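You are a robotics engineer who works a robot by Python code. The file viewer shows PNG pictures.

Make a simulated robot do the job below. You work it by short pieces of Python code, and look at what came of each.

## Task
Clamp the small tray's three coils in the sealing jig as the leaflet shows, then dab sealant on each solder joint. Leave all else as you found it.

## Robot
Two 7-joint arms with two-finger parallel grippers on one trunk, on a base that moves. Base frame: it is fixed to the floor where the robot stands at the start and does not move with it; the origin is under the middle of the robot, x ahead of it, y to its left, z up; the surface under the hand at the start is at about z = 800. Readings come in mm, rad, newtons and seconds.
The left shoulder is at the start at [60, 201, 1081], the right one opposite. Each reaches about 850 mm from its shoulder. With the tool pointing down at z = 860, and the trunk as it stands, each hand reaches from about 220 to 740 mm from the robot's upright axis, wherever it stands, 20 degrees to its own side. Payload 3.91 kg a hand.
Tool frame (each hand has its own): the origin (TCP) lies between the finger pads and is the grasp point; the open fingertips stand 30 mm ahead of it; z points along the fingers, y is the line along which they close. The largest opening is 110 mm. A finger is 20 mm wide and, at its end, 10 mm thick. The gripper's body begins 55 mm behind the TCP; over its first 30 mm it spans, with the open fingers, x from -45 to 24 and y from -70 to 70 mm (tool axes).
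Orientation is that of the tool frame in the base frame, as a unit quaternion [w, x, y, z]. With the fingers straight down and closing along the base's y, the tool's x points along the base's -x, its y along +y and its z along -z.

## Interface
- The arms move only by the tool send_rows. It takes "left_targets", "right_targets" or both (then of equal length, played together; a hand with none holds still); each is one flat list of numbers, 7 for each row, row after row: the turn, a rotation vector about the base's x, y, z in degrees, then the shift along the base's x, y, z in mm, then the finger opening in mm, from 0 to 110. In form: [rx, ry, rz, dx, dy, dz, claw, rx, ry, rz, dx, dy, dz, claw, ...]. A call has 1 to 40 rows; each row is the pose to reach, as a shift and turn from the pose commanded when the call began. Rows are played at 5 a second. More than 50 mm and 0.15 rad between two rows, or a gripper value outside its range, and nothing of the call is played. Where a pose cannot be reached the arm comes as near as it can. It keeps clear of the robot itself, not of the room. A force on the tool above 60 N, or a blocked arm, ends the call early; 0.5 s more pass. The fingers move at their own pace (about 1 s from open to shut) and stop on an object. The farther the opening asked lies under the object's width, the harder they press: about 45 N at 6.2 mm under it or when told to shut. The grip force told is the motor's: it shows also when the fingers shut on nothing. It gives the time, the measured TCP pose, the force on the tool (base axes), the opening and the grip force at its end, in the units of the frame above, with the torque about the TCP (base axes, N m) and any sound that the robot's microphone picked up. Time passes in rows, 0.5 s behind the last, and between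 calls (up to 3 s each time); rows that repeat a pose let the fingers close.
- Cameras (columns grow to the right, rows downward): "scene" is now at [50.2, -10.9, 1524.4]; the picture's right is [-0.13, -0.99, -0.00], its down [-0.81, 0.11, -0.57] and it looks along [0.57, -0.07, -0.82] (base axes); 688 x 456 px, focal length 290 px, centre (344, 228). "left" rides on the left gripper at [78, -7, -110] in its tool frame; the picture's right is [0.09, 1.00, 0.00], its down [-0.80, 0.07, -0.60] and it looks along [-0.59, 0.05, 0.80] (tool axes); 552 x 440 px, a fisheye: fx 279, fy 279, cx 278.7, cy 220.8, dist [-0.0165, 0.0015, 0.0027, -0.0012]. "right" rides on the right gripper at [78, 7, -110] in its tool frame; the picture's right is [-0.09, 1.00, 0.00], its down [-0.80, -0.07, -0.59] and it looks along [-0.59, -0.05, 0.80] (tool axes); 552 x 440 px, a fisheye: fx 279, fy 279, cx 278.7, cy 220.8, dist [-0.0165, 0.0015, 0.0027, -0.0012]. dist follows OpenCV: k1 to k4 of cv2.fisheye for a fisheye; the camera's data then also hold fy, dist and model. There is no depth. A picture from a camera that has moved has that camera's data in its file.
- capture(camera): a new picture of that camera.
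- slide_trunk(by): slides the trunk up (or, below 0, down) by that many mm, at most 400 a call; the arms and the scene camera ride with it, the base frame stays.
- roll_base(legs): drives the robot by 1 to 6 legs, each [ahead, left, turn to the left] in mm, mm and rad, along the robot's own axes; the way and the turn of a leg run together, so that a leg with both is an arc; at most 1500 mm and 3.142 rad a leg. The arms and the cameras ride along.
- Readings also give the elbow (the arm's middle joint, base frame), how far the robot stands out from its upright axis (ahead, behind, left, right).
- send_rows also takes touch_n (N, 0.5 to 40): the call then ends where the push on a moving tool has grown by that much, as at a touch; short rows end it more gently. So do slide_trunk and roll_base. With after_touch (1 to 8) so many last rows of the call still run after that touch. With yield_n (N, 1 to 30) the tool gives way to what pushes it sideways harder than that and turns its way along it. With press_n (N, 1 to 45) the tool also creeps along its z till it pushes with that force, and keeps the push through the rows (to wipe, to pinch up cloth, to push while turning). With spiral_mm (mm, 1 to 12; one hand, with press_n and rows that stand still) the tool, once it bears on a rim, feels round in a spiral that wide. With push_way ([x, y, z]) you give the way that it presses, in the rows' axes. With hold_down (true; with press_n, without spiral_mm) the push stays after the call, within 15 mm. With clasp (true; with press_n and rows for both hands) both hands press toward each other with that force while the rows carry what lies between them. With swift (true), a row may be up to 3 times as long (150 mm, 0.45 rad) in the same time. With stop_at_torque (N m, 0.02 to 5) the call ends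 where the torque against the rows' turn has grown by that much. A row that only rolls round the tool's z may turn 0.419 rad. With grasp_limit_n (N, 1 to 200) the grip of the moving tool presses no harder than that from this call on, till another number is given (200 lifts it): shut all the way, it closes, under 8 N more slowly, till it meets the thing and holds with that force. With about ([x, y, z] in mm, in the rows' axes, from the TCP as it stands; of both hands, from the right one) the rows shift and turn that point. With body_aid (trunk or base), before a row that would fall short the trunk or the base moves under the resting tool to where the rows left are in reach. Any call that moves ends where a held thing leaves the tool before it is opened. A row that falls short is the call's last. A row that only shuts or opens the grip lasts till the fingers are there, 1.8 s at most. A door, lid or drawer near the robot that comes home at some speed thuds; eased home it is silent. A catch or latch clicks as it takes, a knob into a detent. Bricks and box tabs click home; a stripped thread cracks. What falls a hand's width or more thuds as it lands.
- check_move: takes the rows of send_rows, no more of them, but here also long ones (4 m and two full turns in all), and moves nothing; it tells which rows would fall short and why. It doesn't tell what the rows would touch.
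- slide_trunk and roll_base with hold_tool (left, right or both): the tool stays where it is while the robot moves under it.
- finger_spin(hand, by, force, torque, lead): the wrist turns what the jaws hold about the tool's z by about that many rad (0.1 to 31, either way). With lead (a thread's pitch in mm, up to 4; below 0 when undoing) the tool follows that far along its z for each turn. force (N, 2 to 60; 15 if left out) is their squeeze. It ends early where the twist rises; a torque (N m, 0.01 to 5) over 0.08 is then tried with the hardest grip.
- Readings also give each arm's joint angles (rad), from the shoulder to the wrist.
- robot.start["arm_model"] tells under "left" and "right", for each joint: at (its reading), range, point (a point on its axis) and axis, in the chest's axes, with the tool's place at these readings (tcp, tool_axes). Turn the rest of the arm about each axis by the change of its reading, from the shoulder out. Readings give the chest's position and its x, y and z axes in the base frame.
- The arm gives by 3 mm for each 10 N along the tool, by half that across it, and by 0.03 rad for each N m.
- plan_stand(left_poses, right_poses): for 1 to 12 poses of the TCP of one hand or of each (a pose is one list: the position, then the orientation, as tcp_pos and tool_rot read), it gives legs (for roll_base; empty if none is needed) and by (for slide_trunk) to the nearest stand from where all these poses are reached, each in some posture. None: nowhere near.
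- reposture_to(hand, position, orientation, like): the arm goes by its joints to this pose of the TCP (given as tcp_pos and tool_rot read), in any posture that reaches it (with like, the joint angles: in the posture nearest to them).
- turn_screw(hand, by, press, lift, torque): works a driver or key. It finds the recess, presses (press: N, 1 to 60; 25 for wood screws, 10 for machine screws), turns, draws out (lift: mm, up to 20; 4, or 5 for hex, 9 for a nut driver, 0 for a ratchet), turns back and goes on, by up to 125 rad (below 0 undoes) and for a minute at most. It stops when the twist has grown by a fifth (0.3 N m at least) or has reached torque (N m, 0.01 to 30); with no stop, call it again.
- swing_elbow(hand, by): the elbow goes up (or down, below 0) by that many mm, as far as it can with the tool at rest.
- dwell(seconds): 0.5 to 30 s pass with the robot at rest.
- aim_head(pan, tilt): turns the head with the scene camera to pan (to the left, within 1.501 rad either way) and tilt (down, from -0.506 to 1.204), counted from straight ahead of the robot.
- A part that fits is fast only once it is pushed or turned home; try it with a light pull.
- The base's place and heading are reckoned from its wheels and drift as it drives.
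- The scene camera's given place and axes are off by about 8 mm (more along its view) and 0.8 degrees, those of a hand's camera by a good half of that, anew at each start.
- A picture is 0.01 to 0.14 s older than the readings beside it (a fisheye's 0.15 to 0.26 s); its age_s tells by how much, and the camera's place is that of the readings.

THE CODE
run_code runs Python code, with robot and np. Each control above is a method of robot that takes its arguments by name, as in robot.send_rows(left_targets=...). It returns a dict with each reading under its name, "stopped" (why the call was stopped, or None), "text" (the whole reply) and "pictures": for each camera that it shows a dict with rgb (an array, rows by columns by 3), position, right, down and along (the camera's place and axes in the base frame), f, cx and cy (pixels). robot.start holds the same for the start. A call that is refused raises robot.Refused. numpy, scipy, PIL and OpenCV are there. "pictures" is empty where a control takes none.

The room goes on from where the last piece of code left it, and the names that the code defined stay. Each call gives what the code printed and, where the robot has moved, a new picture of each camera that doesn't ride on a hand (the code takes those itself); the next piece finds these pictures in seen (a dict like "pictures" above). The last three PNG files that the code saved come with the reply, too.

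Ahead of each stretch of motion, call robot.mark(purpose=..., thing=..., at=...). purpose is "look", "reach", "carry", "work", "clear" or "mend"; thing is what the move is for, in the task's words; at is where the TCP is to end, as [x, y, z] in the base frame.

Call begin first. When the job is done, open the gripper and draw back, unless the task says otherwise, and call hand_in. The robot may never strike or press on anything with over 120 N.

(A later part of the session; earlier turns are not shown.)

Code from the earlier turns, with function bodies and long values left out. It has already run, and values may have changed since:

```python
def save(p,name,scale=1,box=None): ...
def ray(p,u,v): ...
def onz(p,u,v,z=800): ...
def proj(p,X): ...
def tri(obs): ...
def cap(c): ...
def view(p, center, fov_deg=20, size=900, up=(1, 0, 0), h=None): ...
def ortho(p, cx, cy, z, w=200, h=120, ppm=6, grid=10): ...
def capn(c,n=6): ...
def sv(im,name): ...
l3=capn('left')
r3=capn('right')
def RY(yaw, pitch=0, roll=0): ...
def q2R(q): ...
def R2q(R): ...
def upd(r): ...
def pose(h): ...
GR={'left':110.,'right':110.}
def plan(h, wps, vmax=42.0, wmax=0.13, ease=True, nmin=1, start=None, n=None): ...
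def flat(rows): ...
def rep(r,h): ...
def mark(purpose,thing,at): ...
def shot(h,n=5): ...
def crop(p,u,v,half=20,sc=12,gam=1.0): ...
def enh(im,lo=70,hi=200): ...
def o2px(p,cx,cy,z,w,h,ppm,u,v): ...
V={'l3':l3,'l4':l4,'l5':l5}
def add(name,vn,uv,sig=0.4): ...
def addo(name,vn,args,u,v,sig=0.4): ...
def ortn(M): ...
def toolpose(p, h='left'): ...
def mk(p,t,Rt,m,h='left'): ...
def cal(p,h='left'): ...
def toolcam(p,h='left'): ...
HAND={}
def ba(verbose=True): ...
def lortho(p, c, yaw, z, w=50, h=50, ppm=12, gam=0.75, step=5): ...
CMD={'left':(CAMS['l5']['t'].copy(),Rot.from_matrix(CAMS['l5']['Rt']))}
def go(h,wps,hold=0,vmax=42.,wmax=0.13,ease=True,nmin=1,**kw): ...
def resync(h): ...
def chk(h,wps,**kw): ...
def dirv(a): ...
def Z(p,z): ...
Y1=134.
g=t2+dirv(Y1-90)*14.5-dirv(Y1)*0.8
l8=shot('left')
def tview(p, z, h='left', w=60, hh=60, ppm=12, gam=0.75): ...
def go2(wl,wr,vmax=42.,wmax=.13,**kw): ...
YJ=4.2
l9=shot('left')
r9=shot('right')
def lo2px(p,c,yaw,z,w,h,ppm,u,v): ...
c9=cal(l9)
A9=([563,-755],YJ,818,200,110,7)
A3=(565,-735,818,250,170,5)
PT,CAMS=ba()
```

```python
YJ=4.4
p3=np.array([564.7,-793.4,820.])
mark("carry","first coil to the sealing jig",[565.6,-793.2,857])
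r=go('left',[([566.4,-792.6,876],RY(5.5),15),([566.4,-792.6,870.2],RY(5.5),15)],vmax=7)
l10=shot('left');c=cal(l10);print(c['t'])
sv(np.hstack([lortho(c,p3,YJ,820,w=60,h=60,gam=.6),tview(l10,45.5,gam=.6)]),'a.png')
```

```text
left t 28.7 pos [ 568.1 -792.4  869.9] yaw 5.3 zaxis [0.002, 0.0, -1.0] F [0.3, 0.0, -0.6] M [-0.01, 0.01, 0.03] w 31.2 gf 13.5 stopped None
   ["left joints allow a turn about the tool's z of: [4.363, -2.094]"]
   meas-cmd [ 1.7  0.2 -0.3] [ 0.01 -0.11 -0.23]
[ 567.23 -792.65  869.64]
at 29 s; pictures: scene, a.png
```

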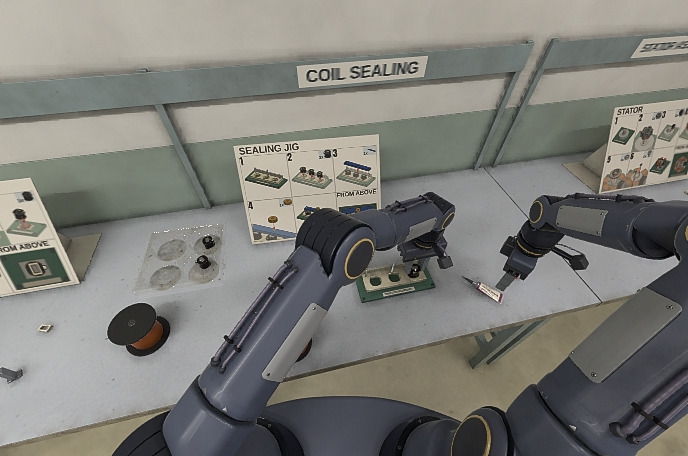

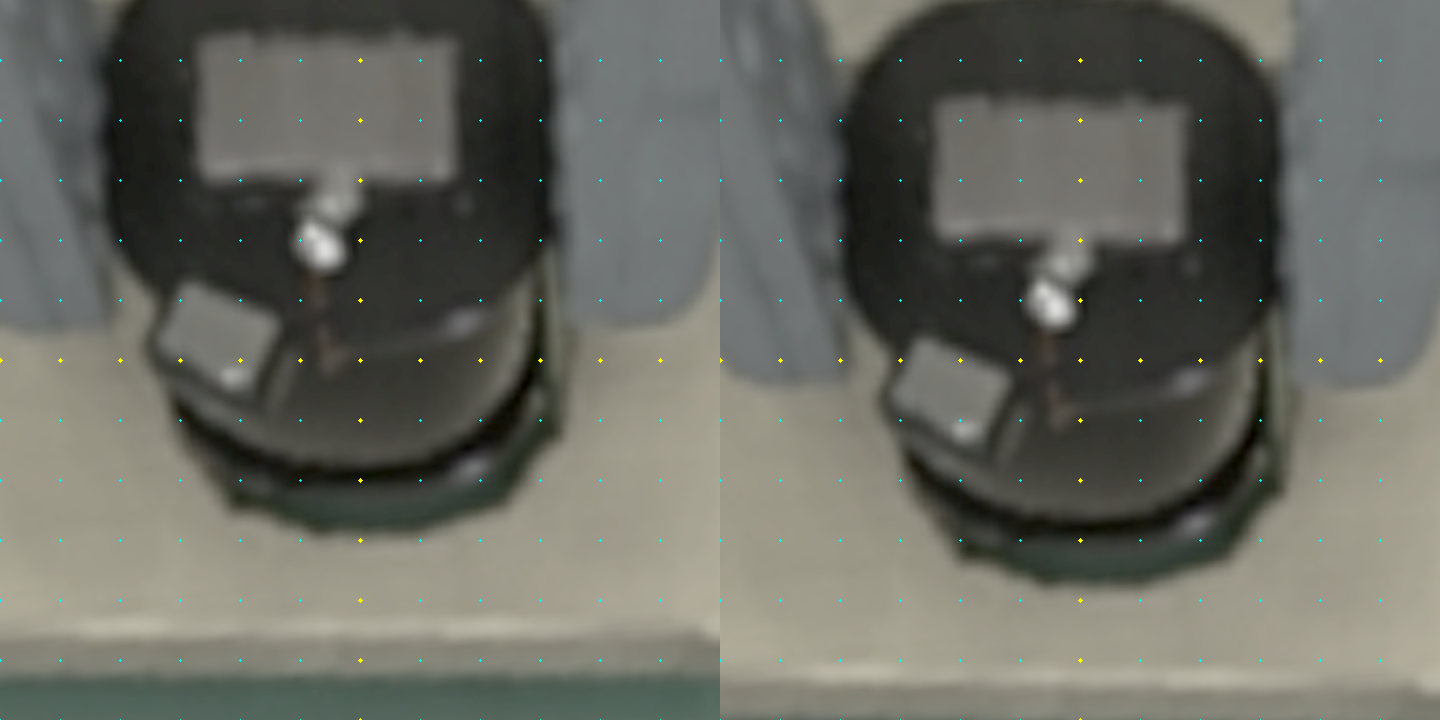

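```python
r=go('left',[([565.9,-793.7,868],RY(5.5),15),([565.9,-793.7,854.5],RY(5.5),15)],vmax=1.2,ease=False,touch_n=4)
l11=shot('left');c=cal(l11);print(c['t'])
sv(np.hstack([lortho(c,p3,YJ,820,w=60,h=60,gam=.6),tview(l11,18.5,gam=.6)]),'a.png')
```

```text
left t 31.8 pos [ 565.5 -794.8  855.6] yaw 5.4 zaxis [0.006, 0.002, -1.0] F [2.4, 1.2, 0.6] M [0.05, -0.06, -0.01] w 31.2 gf 13.2 stopped None
   ["left joints allow a turn about the tool's z of: [4.363, -2.094]"]
   meas-cmd [-0.4 -1.1  1.1] [ 0.13 -0.34 -0.11]
[ 565.78 -794.33  856.53]
at 32 s; pictures: scene, a.png
```

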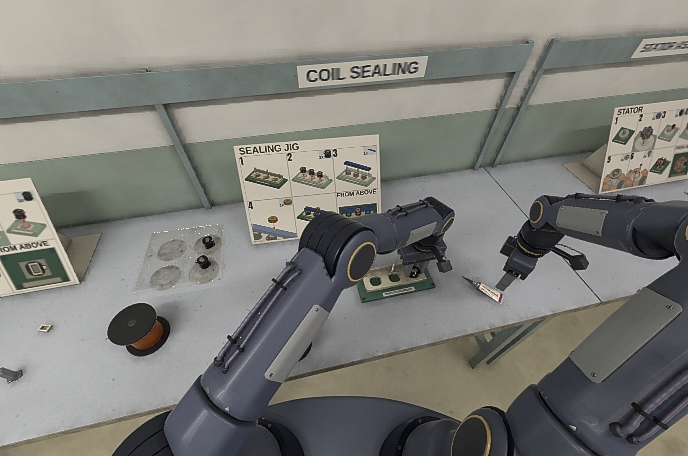

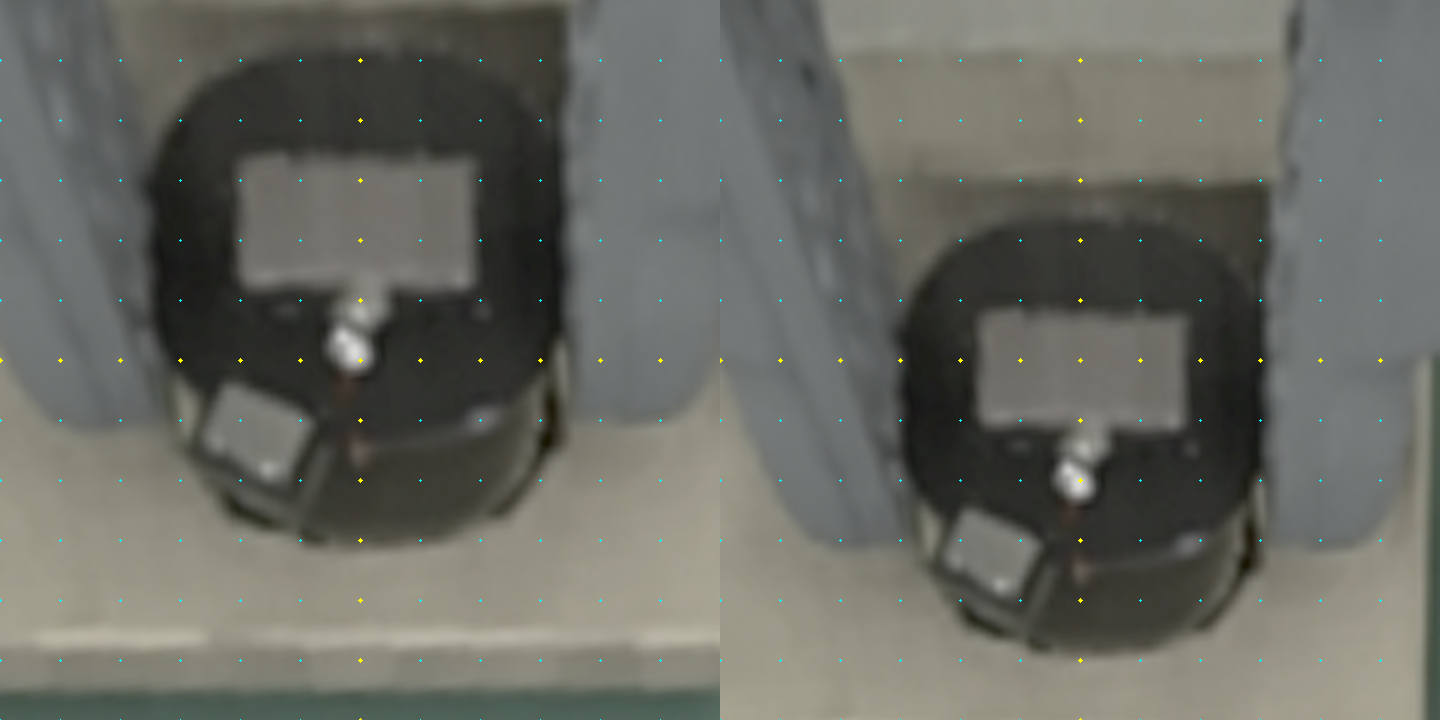

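```python
r=go('left',[([566.3,-793.5,851.5],RY(5.5),15)],vmax=.5,ease=False,touch_n=3)
l11=shot('left');c=cal(l11);print(c['t'])
sv(np.hstack([lortho(c,p3,YJ,820,w=60,h=60,gam=.6),tview(l11,18.5,gam=.6)]),'a.png')
```

```text
left t 33.2 pos [ 565.5 -794.6  855.3] yaw 5.4 zaxis [0.006, 0.0, -1.0] F [0.6, 0.1, 0.7] M [-0.01, -0.03, 0.04] w 31.2 gf 13.1 stopped stopped in row 4 (left hand): the force on the tool changed by as much as was asked; the commanded pose now lies on the row's line, as far along as the tool got
   ["left joints allow a turn about the tool's z of: [4.363, -2.094]", "stopped in row 4 (left hand): the force on the tool changed by as much as was asked; the commanded pose now lies on the row's line, as far along as the tool got"]
[ 565.98 -794.39  855.8 ]
at 33 s; pictures: scene, a.png
```

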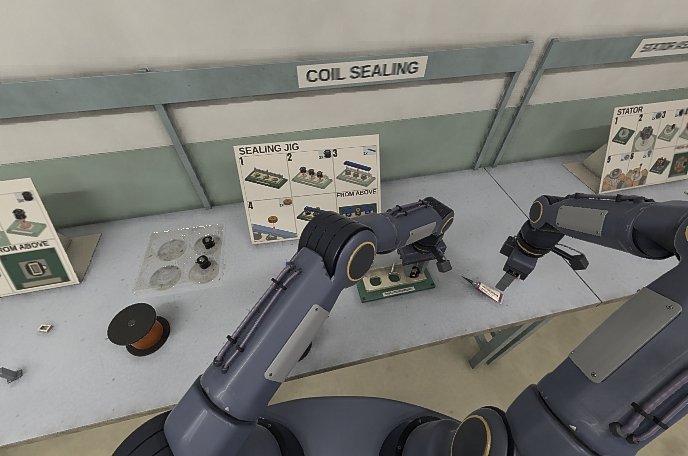

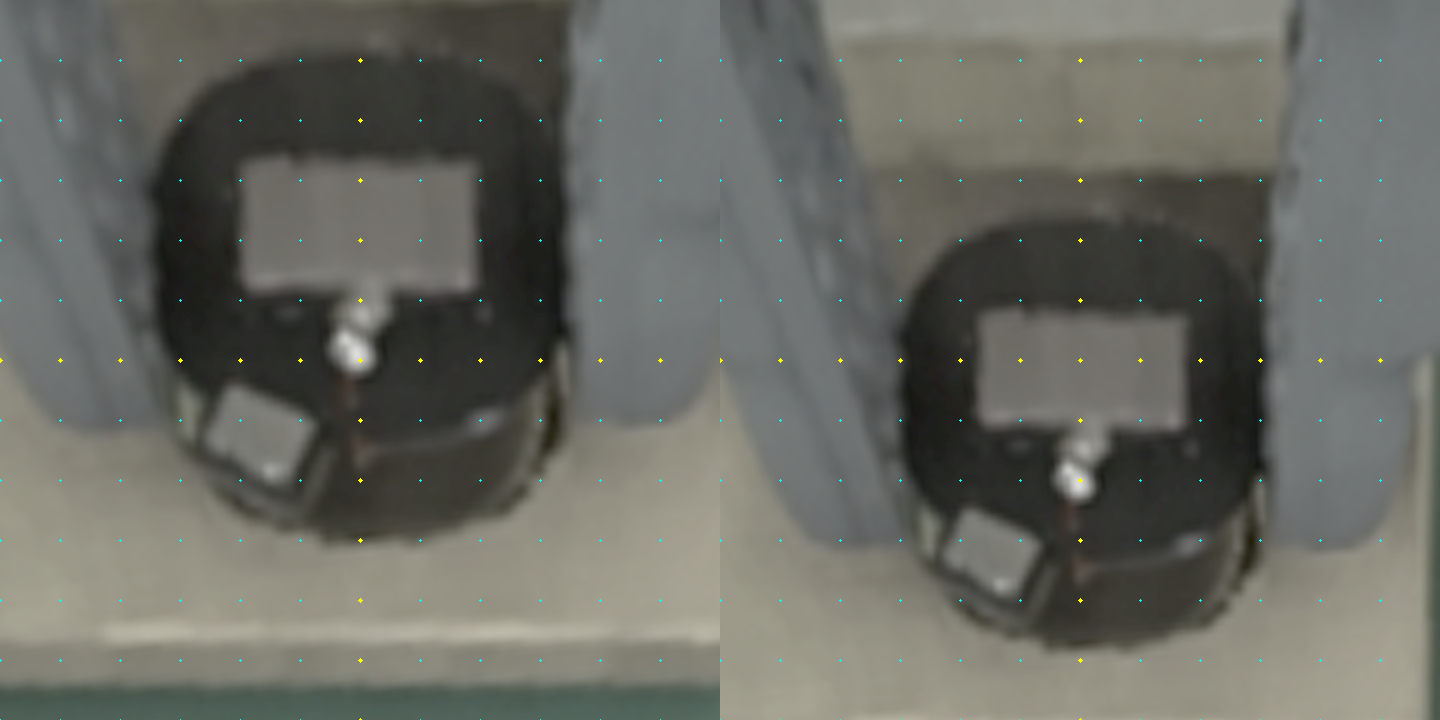

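```python
print('leaflet corner',onz(CAMS['l4'],111,34,800))
h0=np.array([566.0,-793.6,855.0]);CMD['left']=(h0,RY(5.5))
mark("clear","first coil",Z(h0,890))
r=go('left',[(h0,RY(5.5),41)])
c3=PT['c3'].copy();Y3=106.
mark("reach","second coil in the small tray",Z(c3,874))
r=go('left',[(Z(h0,880),RY(5.5),41),([568,-775,912],RY(8),41),([640,-440,925],RY(58),41),([735,-225,905],RY(100),41),(Z(c3,874),RY(Y3),41)])
l12=shot('left');c=cal(l12);print(c['t'])
save(l12,'l.png',2)
sv(lortho(c,c3,Y3,830.6,w=100,h=80,ppm=10),'a.png')
```

```text
leaflet corner [ 752.81 -331.26  800.  ]
left t 34.1 pos [ 565.  -793.8  855.9] yaw 5.4 zaxis [0.004, 0.0, -1.0] F [0.6, -0.2, 0.5] M [0.03, -0.01, -0.01] w 41.3 gf 0.0 stopped None
   ["left joints allow a turn about the tool's z of: [4.363, -2.094]"]
   meas-cmd [-1.  -0.2  0.9] [ 0.01 -0.23 -0.11]
left t 38.9 pos [ 767.7 -196.9  875.7] yaw 106.0 zaxis [0.003, 0.0, -1.0] F [1.2, 0.6, 1.1] M [-0.02, 0.01, -0.03] w 41.3 gf 0.0 stopped None
   ["left joints allow a turn about the tool's z of: [4.887, -1.571]"]
   meas-cmd [0.45 0.24 1.7 ] [ 0.02 -0.16  0.01]
[ 768.03 -196.99  875.93]
at 39 s; pictures: scene, l.png, a.png
```

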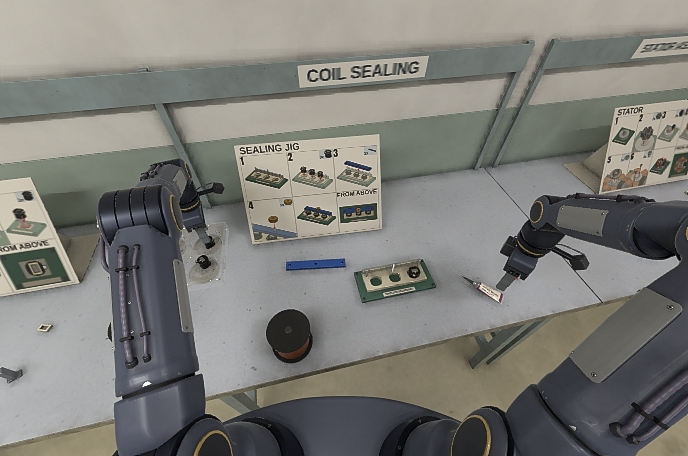

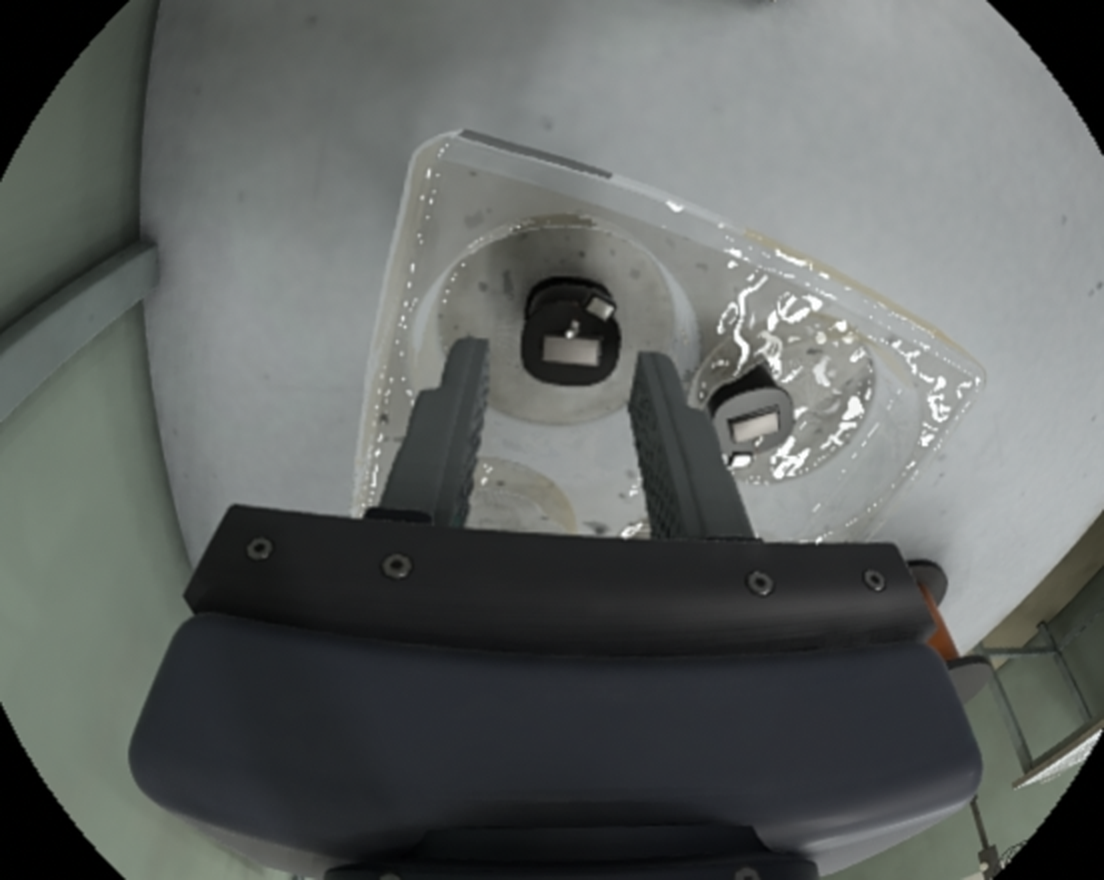

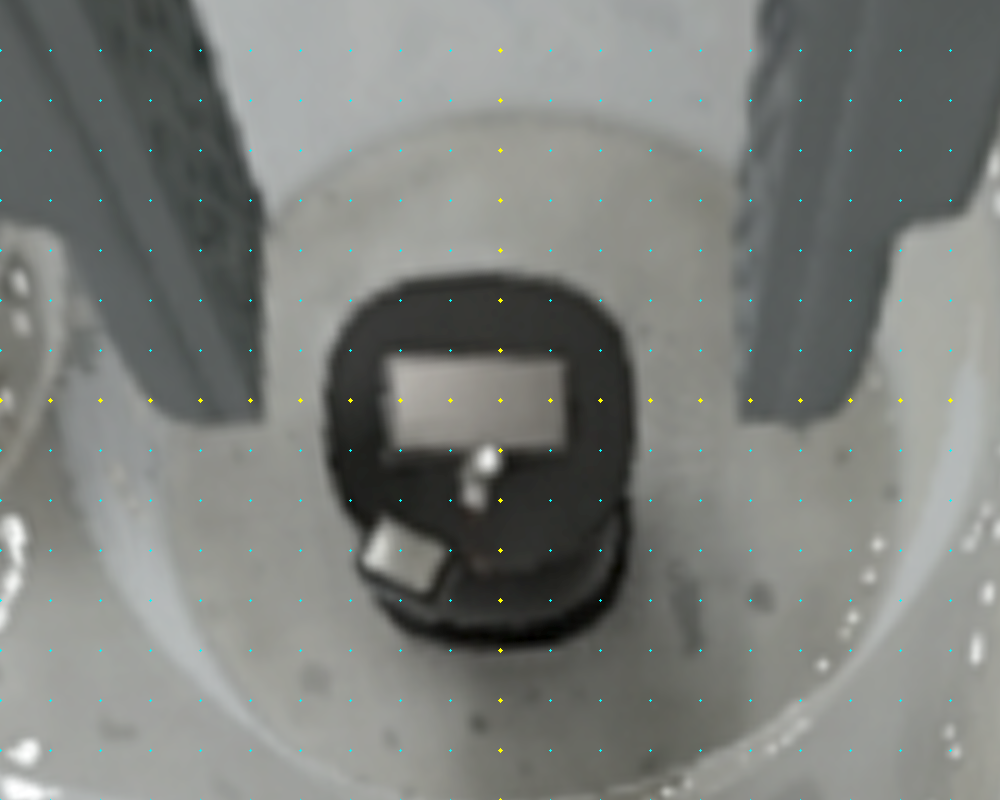

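```python
CMD['left']=(CMD['left'][0]+[0.2,0,1.3],CMD['left'][1])
g=np.array([765.0,-198.0,849.])
mark("reach","second coil in the small tray",g)
r=go('left',[(Z(g,864),RY(Y3),41),(g,RY(Y3),41)],vmax=8)
r=go('left',[(g,RY(Y3),15)],grasp_limit_n=16)
l13=shot('left');print(cal(l13)['t'])
a=tview(l13,18.5)
if 29.5<r['left_gripper_width']<33:
    p2=Z(PT['p2'],820)
    mark("carry","second coil to the sealing jig",Z(p2,857))
    r=go('left',[(Z(g,882),RY(Y3),15),([735,-222,915],RY(100),15),([635,-450,928],RY(55),15),([553,-715,915],RY(7),15),([558,-737.9,892],RY(YJ),15),([560.8,-737.9,871],RY(YJ),15)])
    l14=shot('left');c=cal(l14);print(c['t'])
    sv(np.hstack([a,tview(l14,18.5)]),'a.png')
    sv(lortho(c,p2,YJ,820,w=160,h=70,ppm=10,gam=.6),'b.png')
```

```text
left t 40.2 pos [ 764.1 -199.5  849.1] yaw 106.0 zaxis [0.003, 0.0, -1.0] F [0.2, 0.1, 0.1] M [-0.03, 0.0, -0.02] w 41.3 gf 0.0 stopped None
   ["left joints allow a turn about the tool's z of: [4.887, -1.571]"]
   meas-cmd [-0.9 -1.5  0.1] [ 0.02 -0.16  0.01]
left t 41.8 pos [ 764.2 -199.   848.9] yaw 106.0 zaxis [-0.0, 0.003, -1.0] F [-0.9, 1.7, 0.5] M [0.01, 0.02, 0.0] w 31.2 gf 13.2 stopped None
   ["left joints allow a turn about the tool's z of: [4.887, -1.571]"]
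   meas-cmd [-0.8 -1.  -0.1] [0.16 0.02 0.01]
[ 765.03 -198.5   848.67]
left t 46.4 pos [ 559.9 -740.2  869. ] yaw 4.4 zaxis [-0.002, -0.004, -1.0] F [-0.5, -0.2, -0.4] M [0.01, -0.02, 0.01] w 31.2 gf 13.4 stopped None
   ["left joints allow a turn about the tool's z of: [4.363, -2.443]"]
   meas-cmd [-0.9 -2.3 -2. ] [-0.23  0.11 -0.04]
[ 560.05 -739.91  870.25]
at 46 s; pictures: scene, a.png, b.png
```

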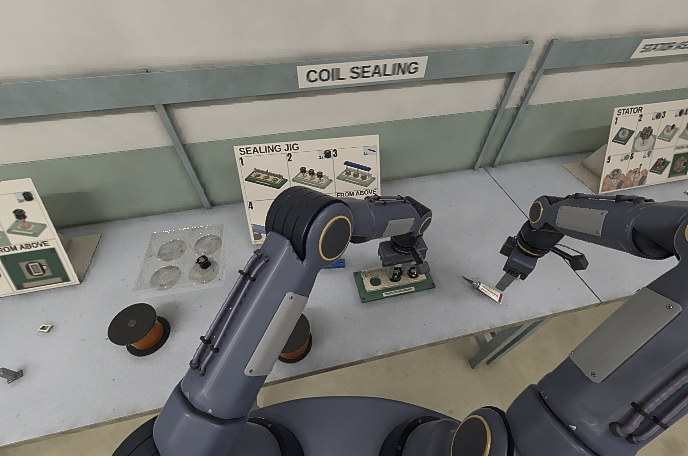

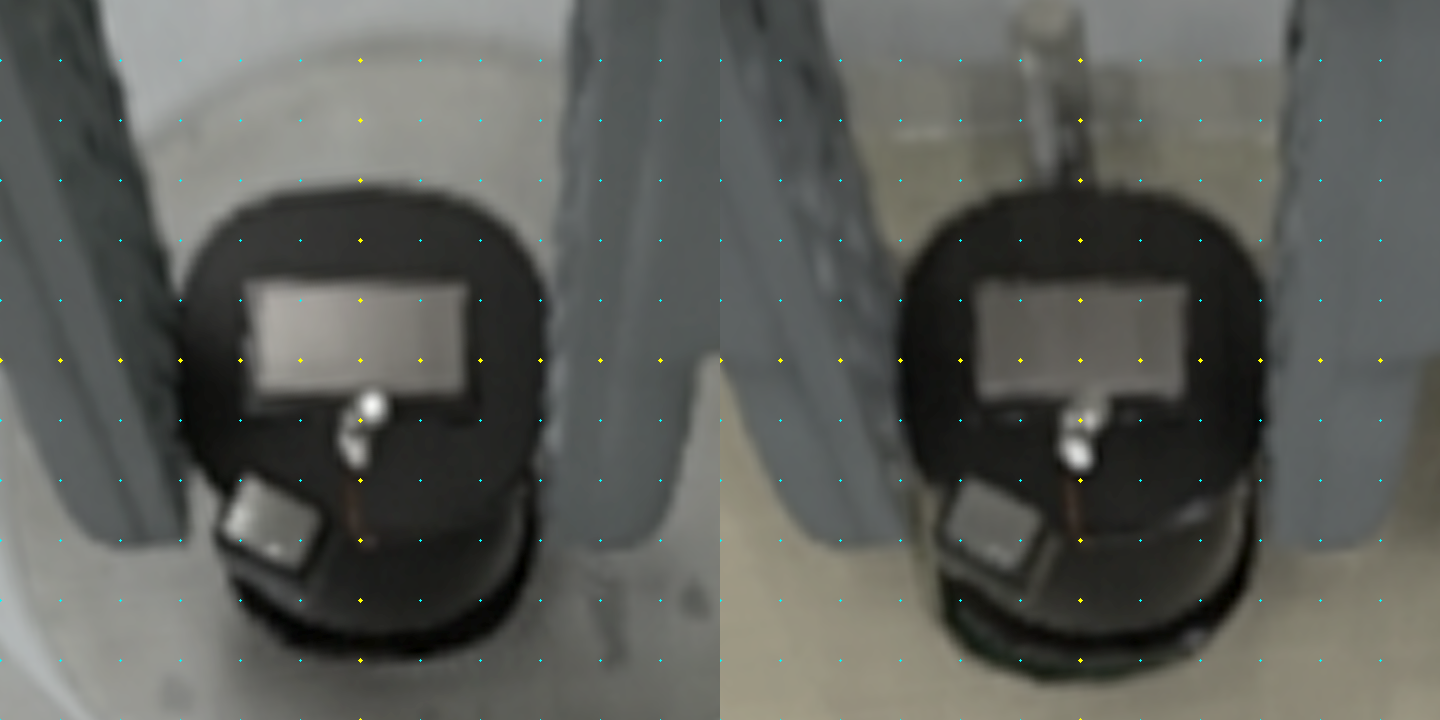

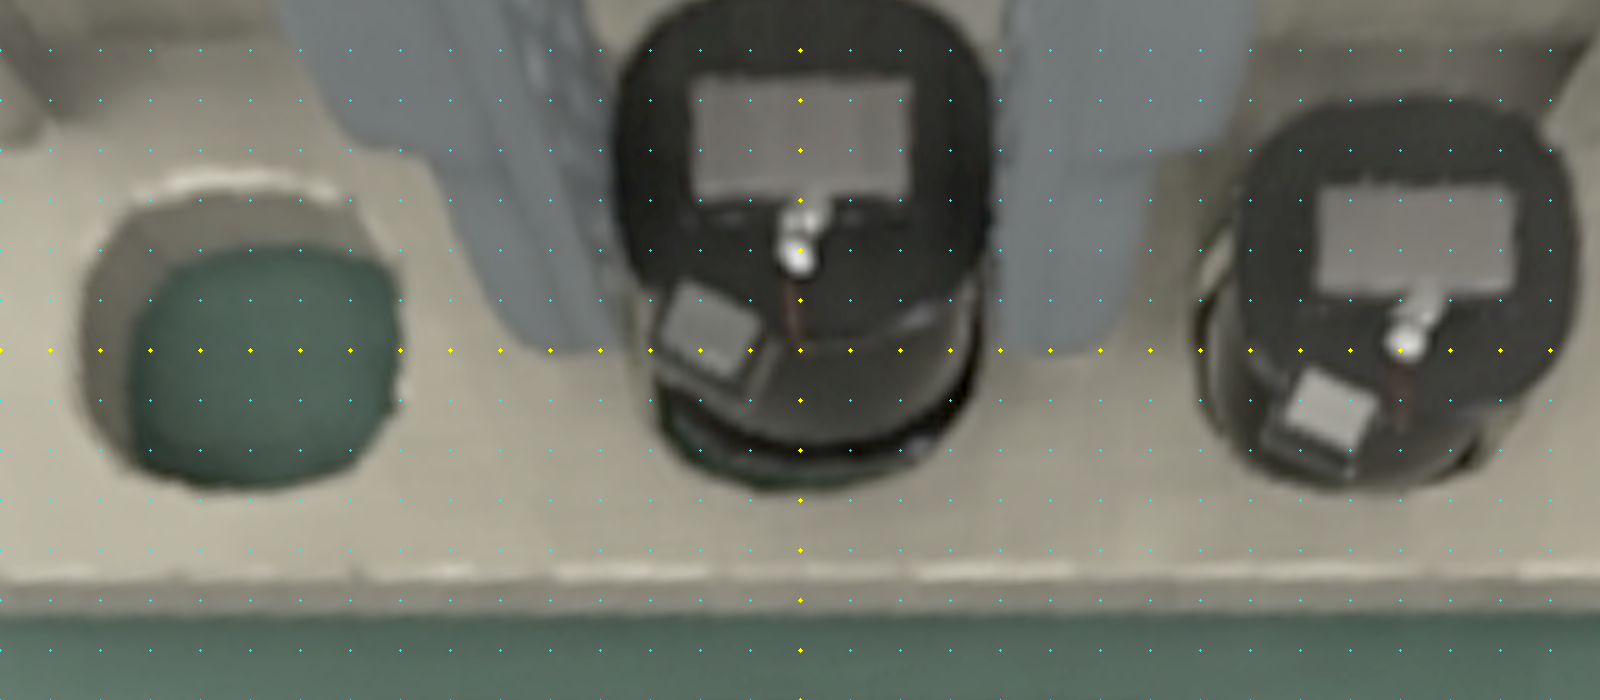

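```python
r=go('left',[([560.4,-736.2,869.3],RY(YJ),15),([560.4,-736.2,851.5],RY(YJ),15)],vmax=1.3,ease=False,touch_n=4)
l15=shot('left');c=cal(l15);print(c['t'])
sv(lortho(c,p2,YJ,820,w=160,h=70,ppm=10,gam=.6),'b.png')
```

```text
left t 50.2 pos [ 559.  -737.2  854.8] yaw 4.4 zaxis [0.0, -0.004, -1.0] F [1.2, 0.3, 0.5] M [0.01, 0.0, -0.03] w 31.2 gf 13.2 stopped stopped in row 16 (left hand): the force on the tool changed by as much as was asked; the commanded pose now lies on the row's line, as far along as the tool got
   ["left joints allow a turn about the tool's z of: [4.363, -2.443]", "stopped in row 16 (left hand): the force on the tool changed by as much as was asked; the commanded pose now lies on the row's line, as far along as the tool got"]
[ 559.49 -737.61  855.08]
at 50 s; pictures: scene, b.png
```

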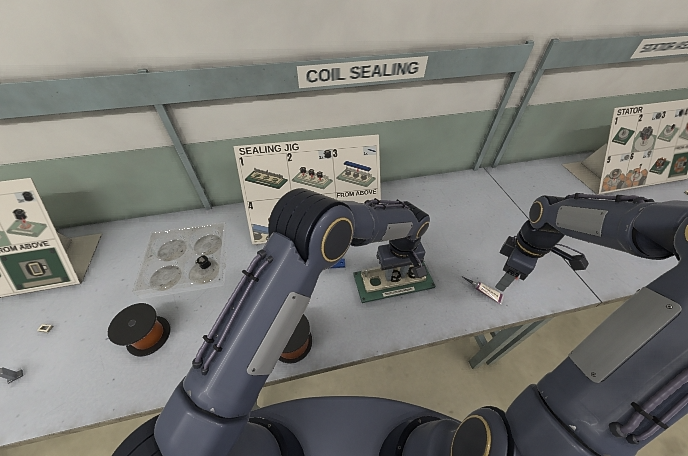

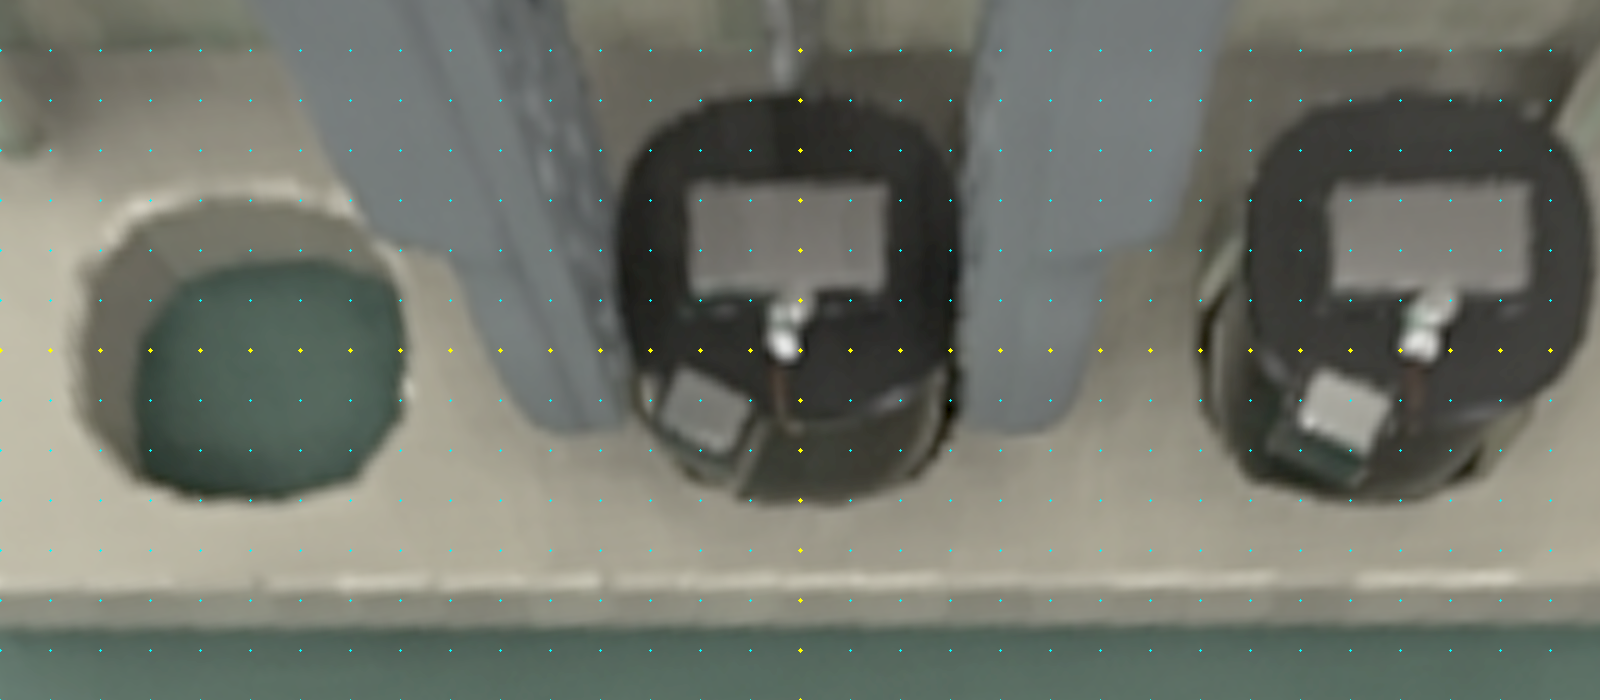

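```python
h0=np.array([560.0,-737.0,855.0]);CMD['left']=(h0,RY(YJ))
mark("clear","second coil",Z(h0,890))
r=go('left',[(h0,RY(YJ),40)])
c2=PT['c2'].copy();Y2=-48.5
t=c2+dirv(Y2-90)*(-5+20)-dirv(Y2)*1.5
mark("reach","third coil in the small tray",Z(t,861))
r=go('left',[(Z(h0,880),RY(YJ),40),([562,-720,912],RY(2),40),([630,-450,925],RY(-22),40),([672,-235,900],RY(-46),40),(Z(t,871),RY(Y2),40)])
l16=shot('left');c=cal(l16);print(c['t'],t)
save(l16,'l.png',2)
sv(np.hstack([lortho(c,c2,Y2,830.6,w=80,h=80,ppm=10),lortho(c,c2,Y2,836,w=80,h=80,ppm=10)]),'a.png')
```

```text
left t 51.1 pos [ 558.9 -737.   854.9] yaw 4.4 zaxis [-0.002, -0.002, -1.0] F [-0.5, -0.9, 0.2] M [0.02, -0.02, 0.0] w 39.8 gf 0.1 stopped None
   ["left joints allow a turn about the tool's z of: [4.363, -2.443]"]
   meas-cmd [-1.1  0.  -0.1] [-0.12  0.11 -0.04]
left t 55.3 pos [ 681.2 -203.3  872.6] yaw -48.4 zaxis [-0.004, -0.0, -1.0] F [-0.2, -0.1, 0.8] M [-0.01, 0.01, 0.0] w 39.8 gf 0.1 stopped None
   ["left joints allow a turn about the tool's z of: [2.443, -4.712]"]
   meas-cmd [ 0.2  -0.11  1.6 ] [-0.01  0.26  0.09]
[ 680.38 -202.81  872.33] [ 681.   -203.19  830.96]
at 55 s; pictures: scene, l.png, a.png
```

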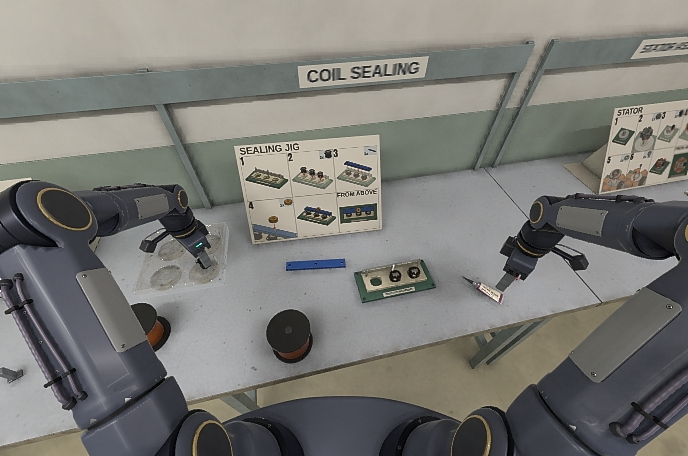

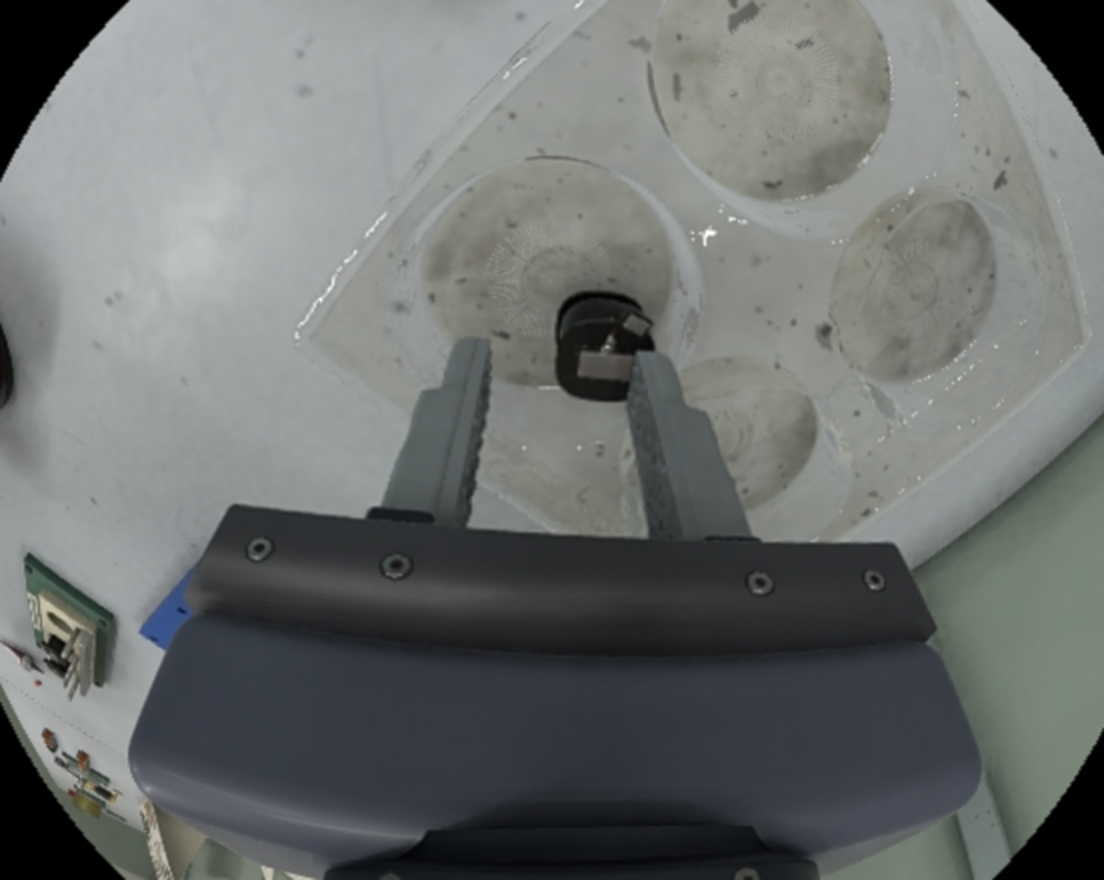

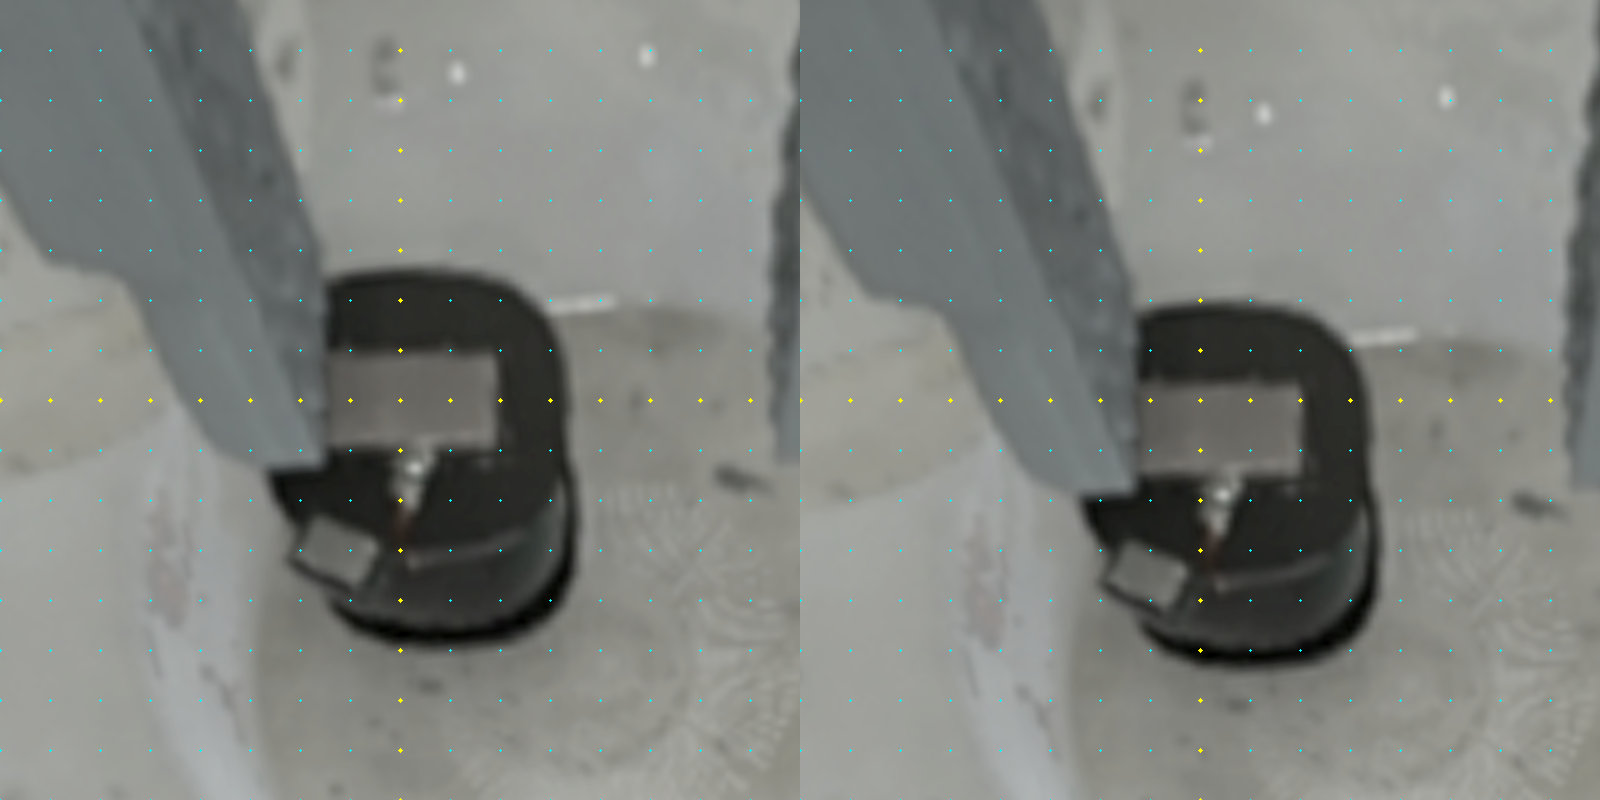

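```python
t=t+dirv(Y2-90)*0.7
r=go('left',[(Z(t,863.5),RY(Y2),40)],vmax=4)
r=go('left',[(Z(t,856.5),RY(Y2),40)],vmax=.45,ease=False,touch_n=1.8)
zt=r['left_tcp_pos'][2]
if r['stopped'] and 858<zt<862.8:
    CMD['left']=(Z(t,zt),RY(Y2))
    t2=t+dirv(Y2-90)*12.5-dirv(Y2)*9.5
    mark("work","third coil in the small tray",Z(t2,860))
    r=go('left',[(Z(t2,zt),RY(Y2),40)],vmax=1.8,press_n=2)
l17=shot('left');c=cal(l17);print(c['t'])
save(l17,'l.png',2)
sv(tview(l17,30.0,w=80,hh=70,ppm=10),'a.png')
```

```text
left t 56.4 pos [ 680.4 -204.9  863.8] yaw -48.4 zaxis [-0.004, -0.0, -1.0] F [-0.2, -0.5, 0.0] M [-0.01, 0.0, 0.01] w 39.8 gf 0.0 stopped None
   ["left joints allow a turn about the tool's z of: [2.443, -4.712]"]
   meas-cmd [-0.08 -1.24  0.3 ] [-0.01  0.26  0.09]
left t 58.6 pos [ 679.3 -204.3  862.1] yaw -48.4 zaxis [-0.004, -0.0, -1.0] F [0.7, 0.4, 0.0] M [-0.01, 0.03, 0.01] w 39.8 gf 0.0 stopped stopped in row 8 (left hand): the force on the tool changed by as much as was asked; the commanded pose now lies on the row's line, as far along as the tool got
   ["left joints allow a turn about the tool's z of: [2.443, -4.712]", "stopped in row 8 (left hand): the force on the tool changed by as much as was asked; the commanded pose now lies on the row's line, as far along as the tool got"]
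left t 61.0 pos [ 664.9 -205.5  861.2] yaw -48.4 zaxis [-0.002, 0.001, -1.0] F [0.7, 0.0, 0.5] M [0.02, -0.06, 0.0] w 40.1 gf 0.1 stopped None
   ["left joints allow a turn about the tool's z of: [2.443, -4.712]"]
[ 664.82 -205.42  861.47]
at 61 s; pictures: scene, l.png, a.png
```

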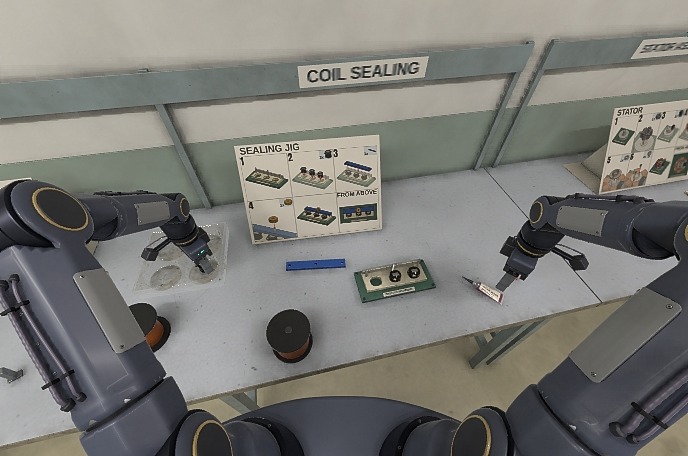

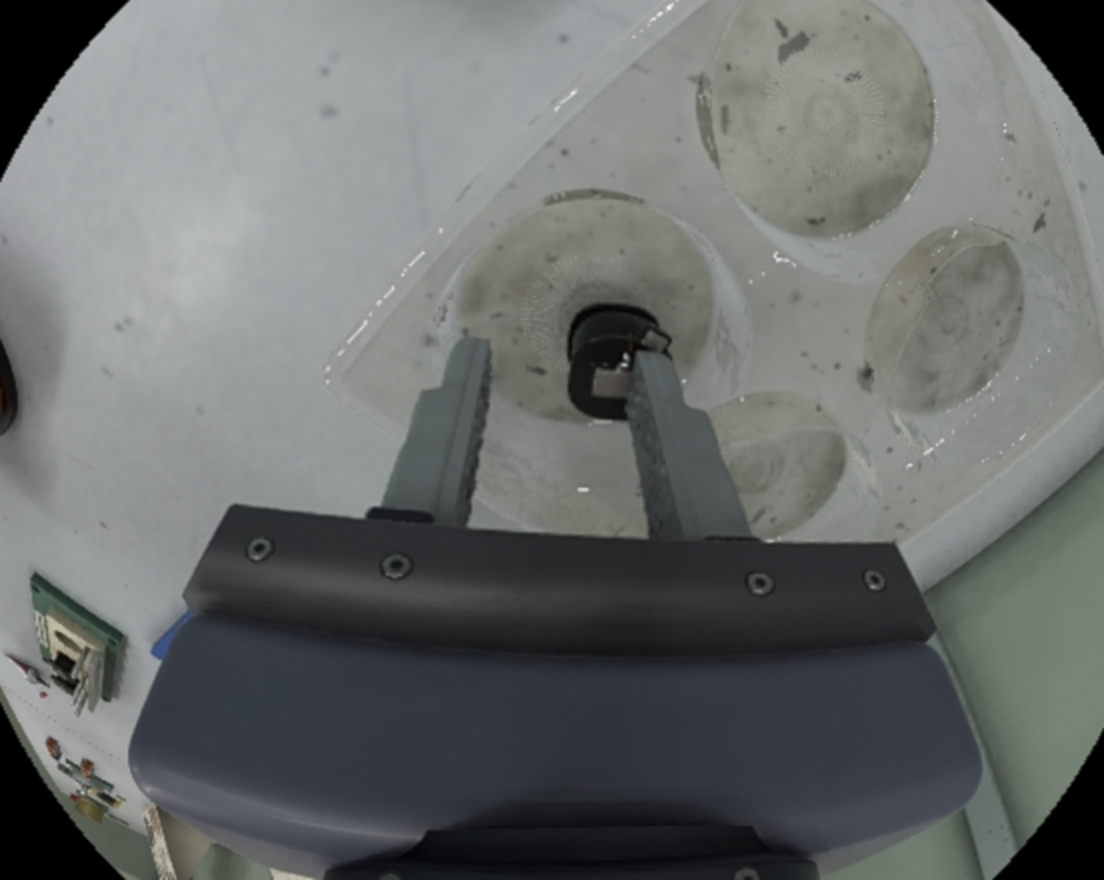

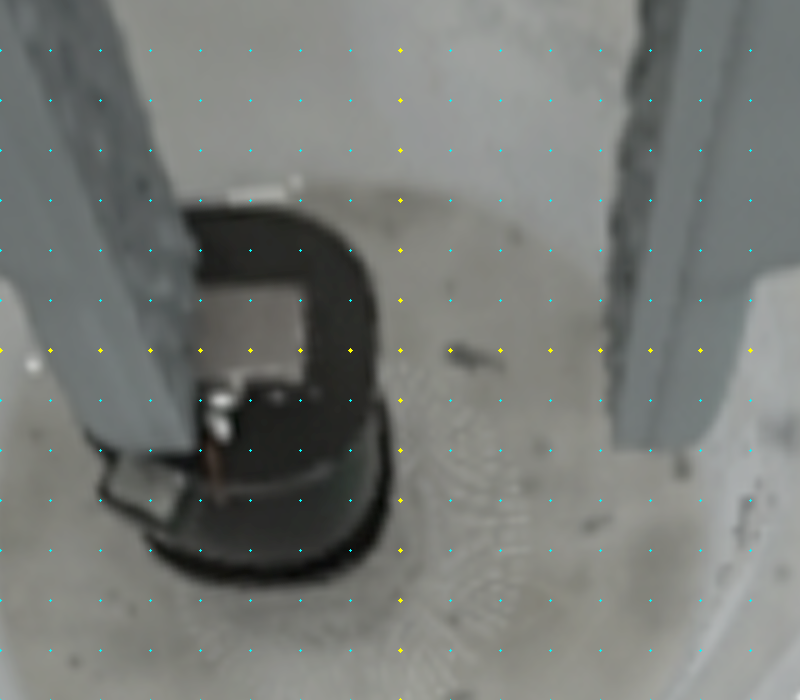

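```python
cur=np.array([664.85,-205.45,861.3]);CMD['left']=(cur+[0.3,0.5,-0.5],RY(Y2))
g=Z(cur+dirv(Y2-90)*(-18.2+1.8)+dirv(Y2)*2.0,849)
mark("reach","third coil in the small tray",g)
r=go('left',[(Z(cur-dirv(Y2-90)*1,865),RY(Y2),40),(Z(g+dirv(Y2-90)*1.5,865),RY(Y2),40),(Z(g,859),RY(Y2),40),(g,RY(Y2),40)],vmax=5)
print(r['left_force'])
if abs(r['left_force'][2])<2.5:
  r=go('left',[(g,RY(Y2),15)],grasp_limit_n=16)
  l18=shot('left');print(cal(l18)['t'])
  a=tview(l18,18.5)
  sv(a,'a.png')
  if 29.5<r['left_gripper_width']<33:
    p1=Z(PT['p1'],820)
    mark("carry","third coil to the sealing jig",Z(p1,857))
    r=go('left',[(Z(g,882),RY(Y2),15),([668,-230,912],RY(-44),15),([610,-440,925],RY(-22),15),([555,-660,915],RY(2),15),([555.5,-681,892],RY(YJ),15),([556.2,-681.5,871],RY(YJ),15)])
    l19=shot('left');c=cal(l19);print(c['t'])
    sv(np.hstack([a,tview(l19,18.5)]),'a.png')
    sv(lortho(c,p1,YJ,820,w=160,h=70,ppm=10,gam=.6),'b.png')
```

```text
left t 63.1 pos [ 678.  -195.8  848.2] yaw -48.4 zaxis [-0.004, -0.0, -1.0] F [-1.5, 0.2, -0.1] M [-0.02, 0.01, 0.01] w 39.7 gf 0.0 stopped None
   ["left joints allow a turn about the tool's z of: [2.443, -4.712]"]
   meas-cmd [-0.46  0.28 -0.8 ] [-0.01  0.26  0.09]
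[-1.5, 0.2, -0.1]
left t 64.7 pos [ 676.8 -196.   849.3] yaw -48.4 zaxis [-0.002, 0.001, -1.0] F [-0.2, -0.2, 1.4] M [0.03, -0.01, 0.03] w 31.2 gf 13.1 stopped None
   ["left joints allow a turn about the tool's z of: [2.443, -4.712]"]
   meas-cmd [-1.66  0.08  0.3 ] [0.05 0.1  0.09]
[ 677.56 -195.69  849.35]
left t 69.1 pos [ 556.1 -681.1  872.1] yaw 4.4 zaxis [0.002, -0.002, -1.0] F [0.0, -0.1, 0.1] M [0.02, 0.0, -0.01] w 31.1 gf 13.5 stopped None
   ["left joints allow a turn about the tool's z of: [4.363, -2.793]"]
   meas-cmd [-0.1  0.4  1.1] [-0.11 -0.12 -0.04]
[ 556.32 -681.02  872.42]
at 69 s; pictures: scene, a.png, b.png
```

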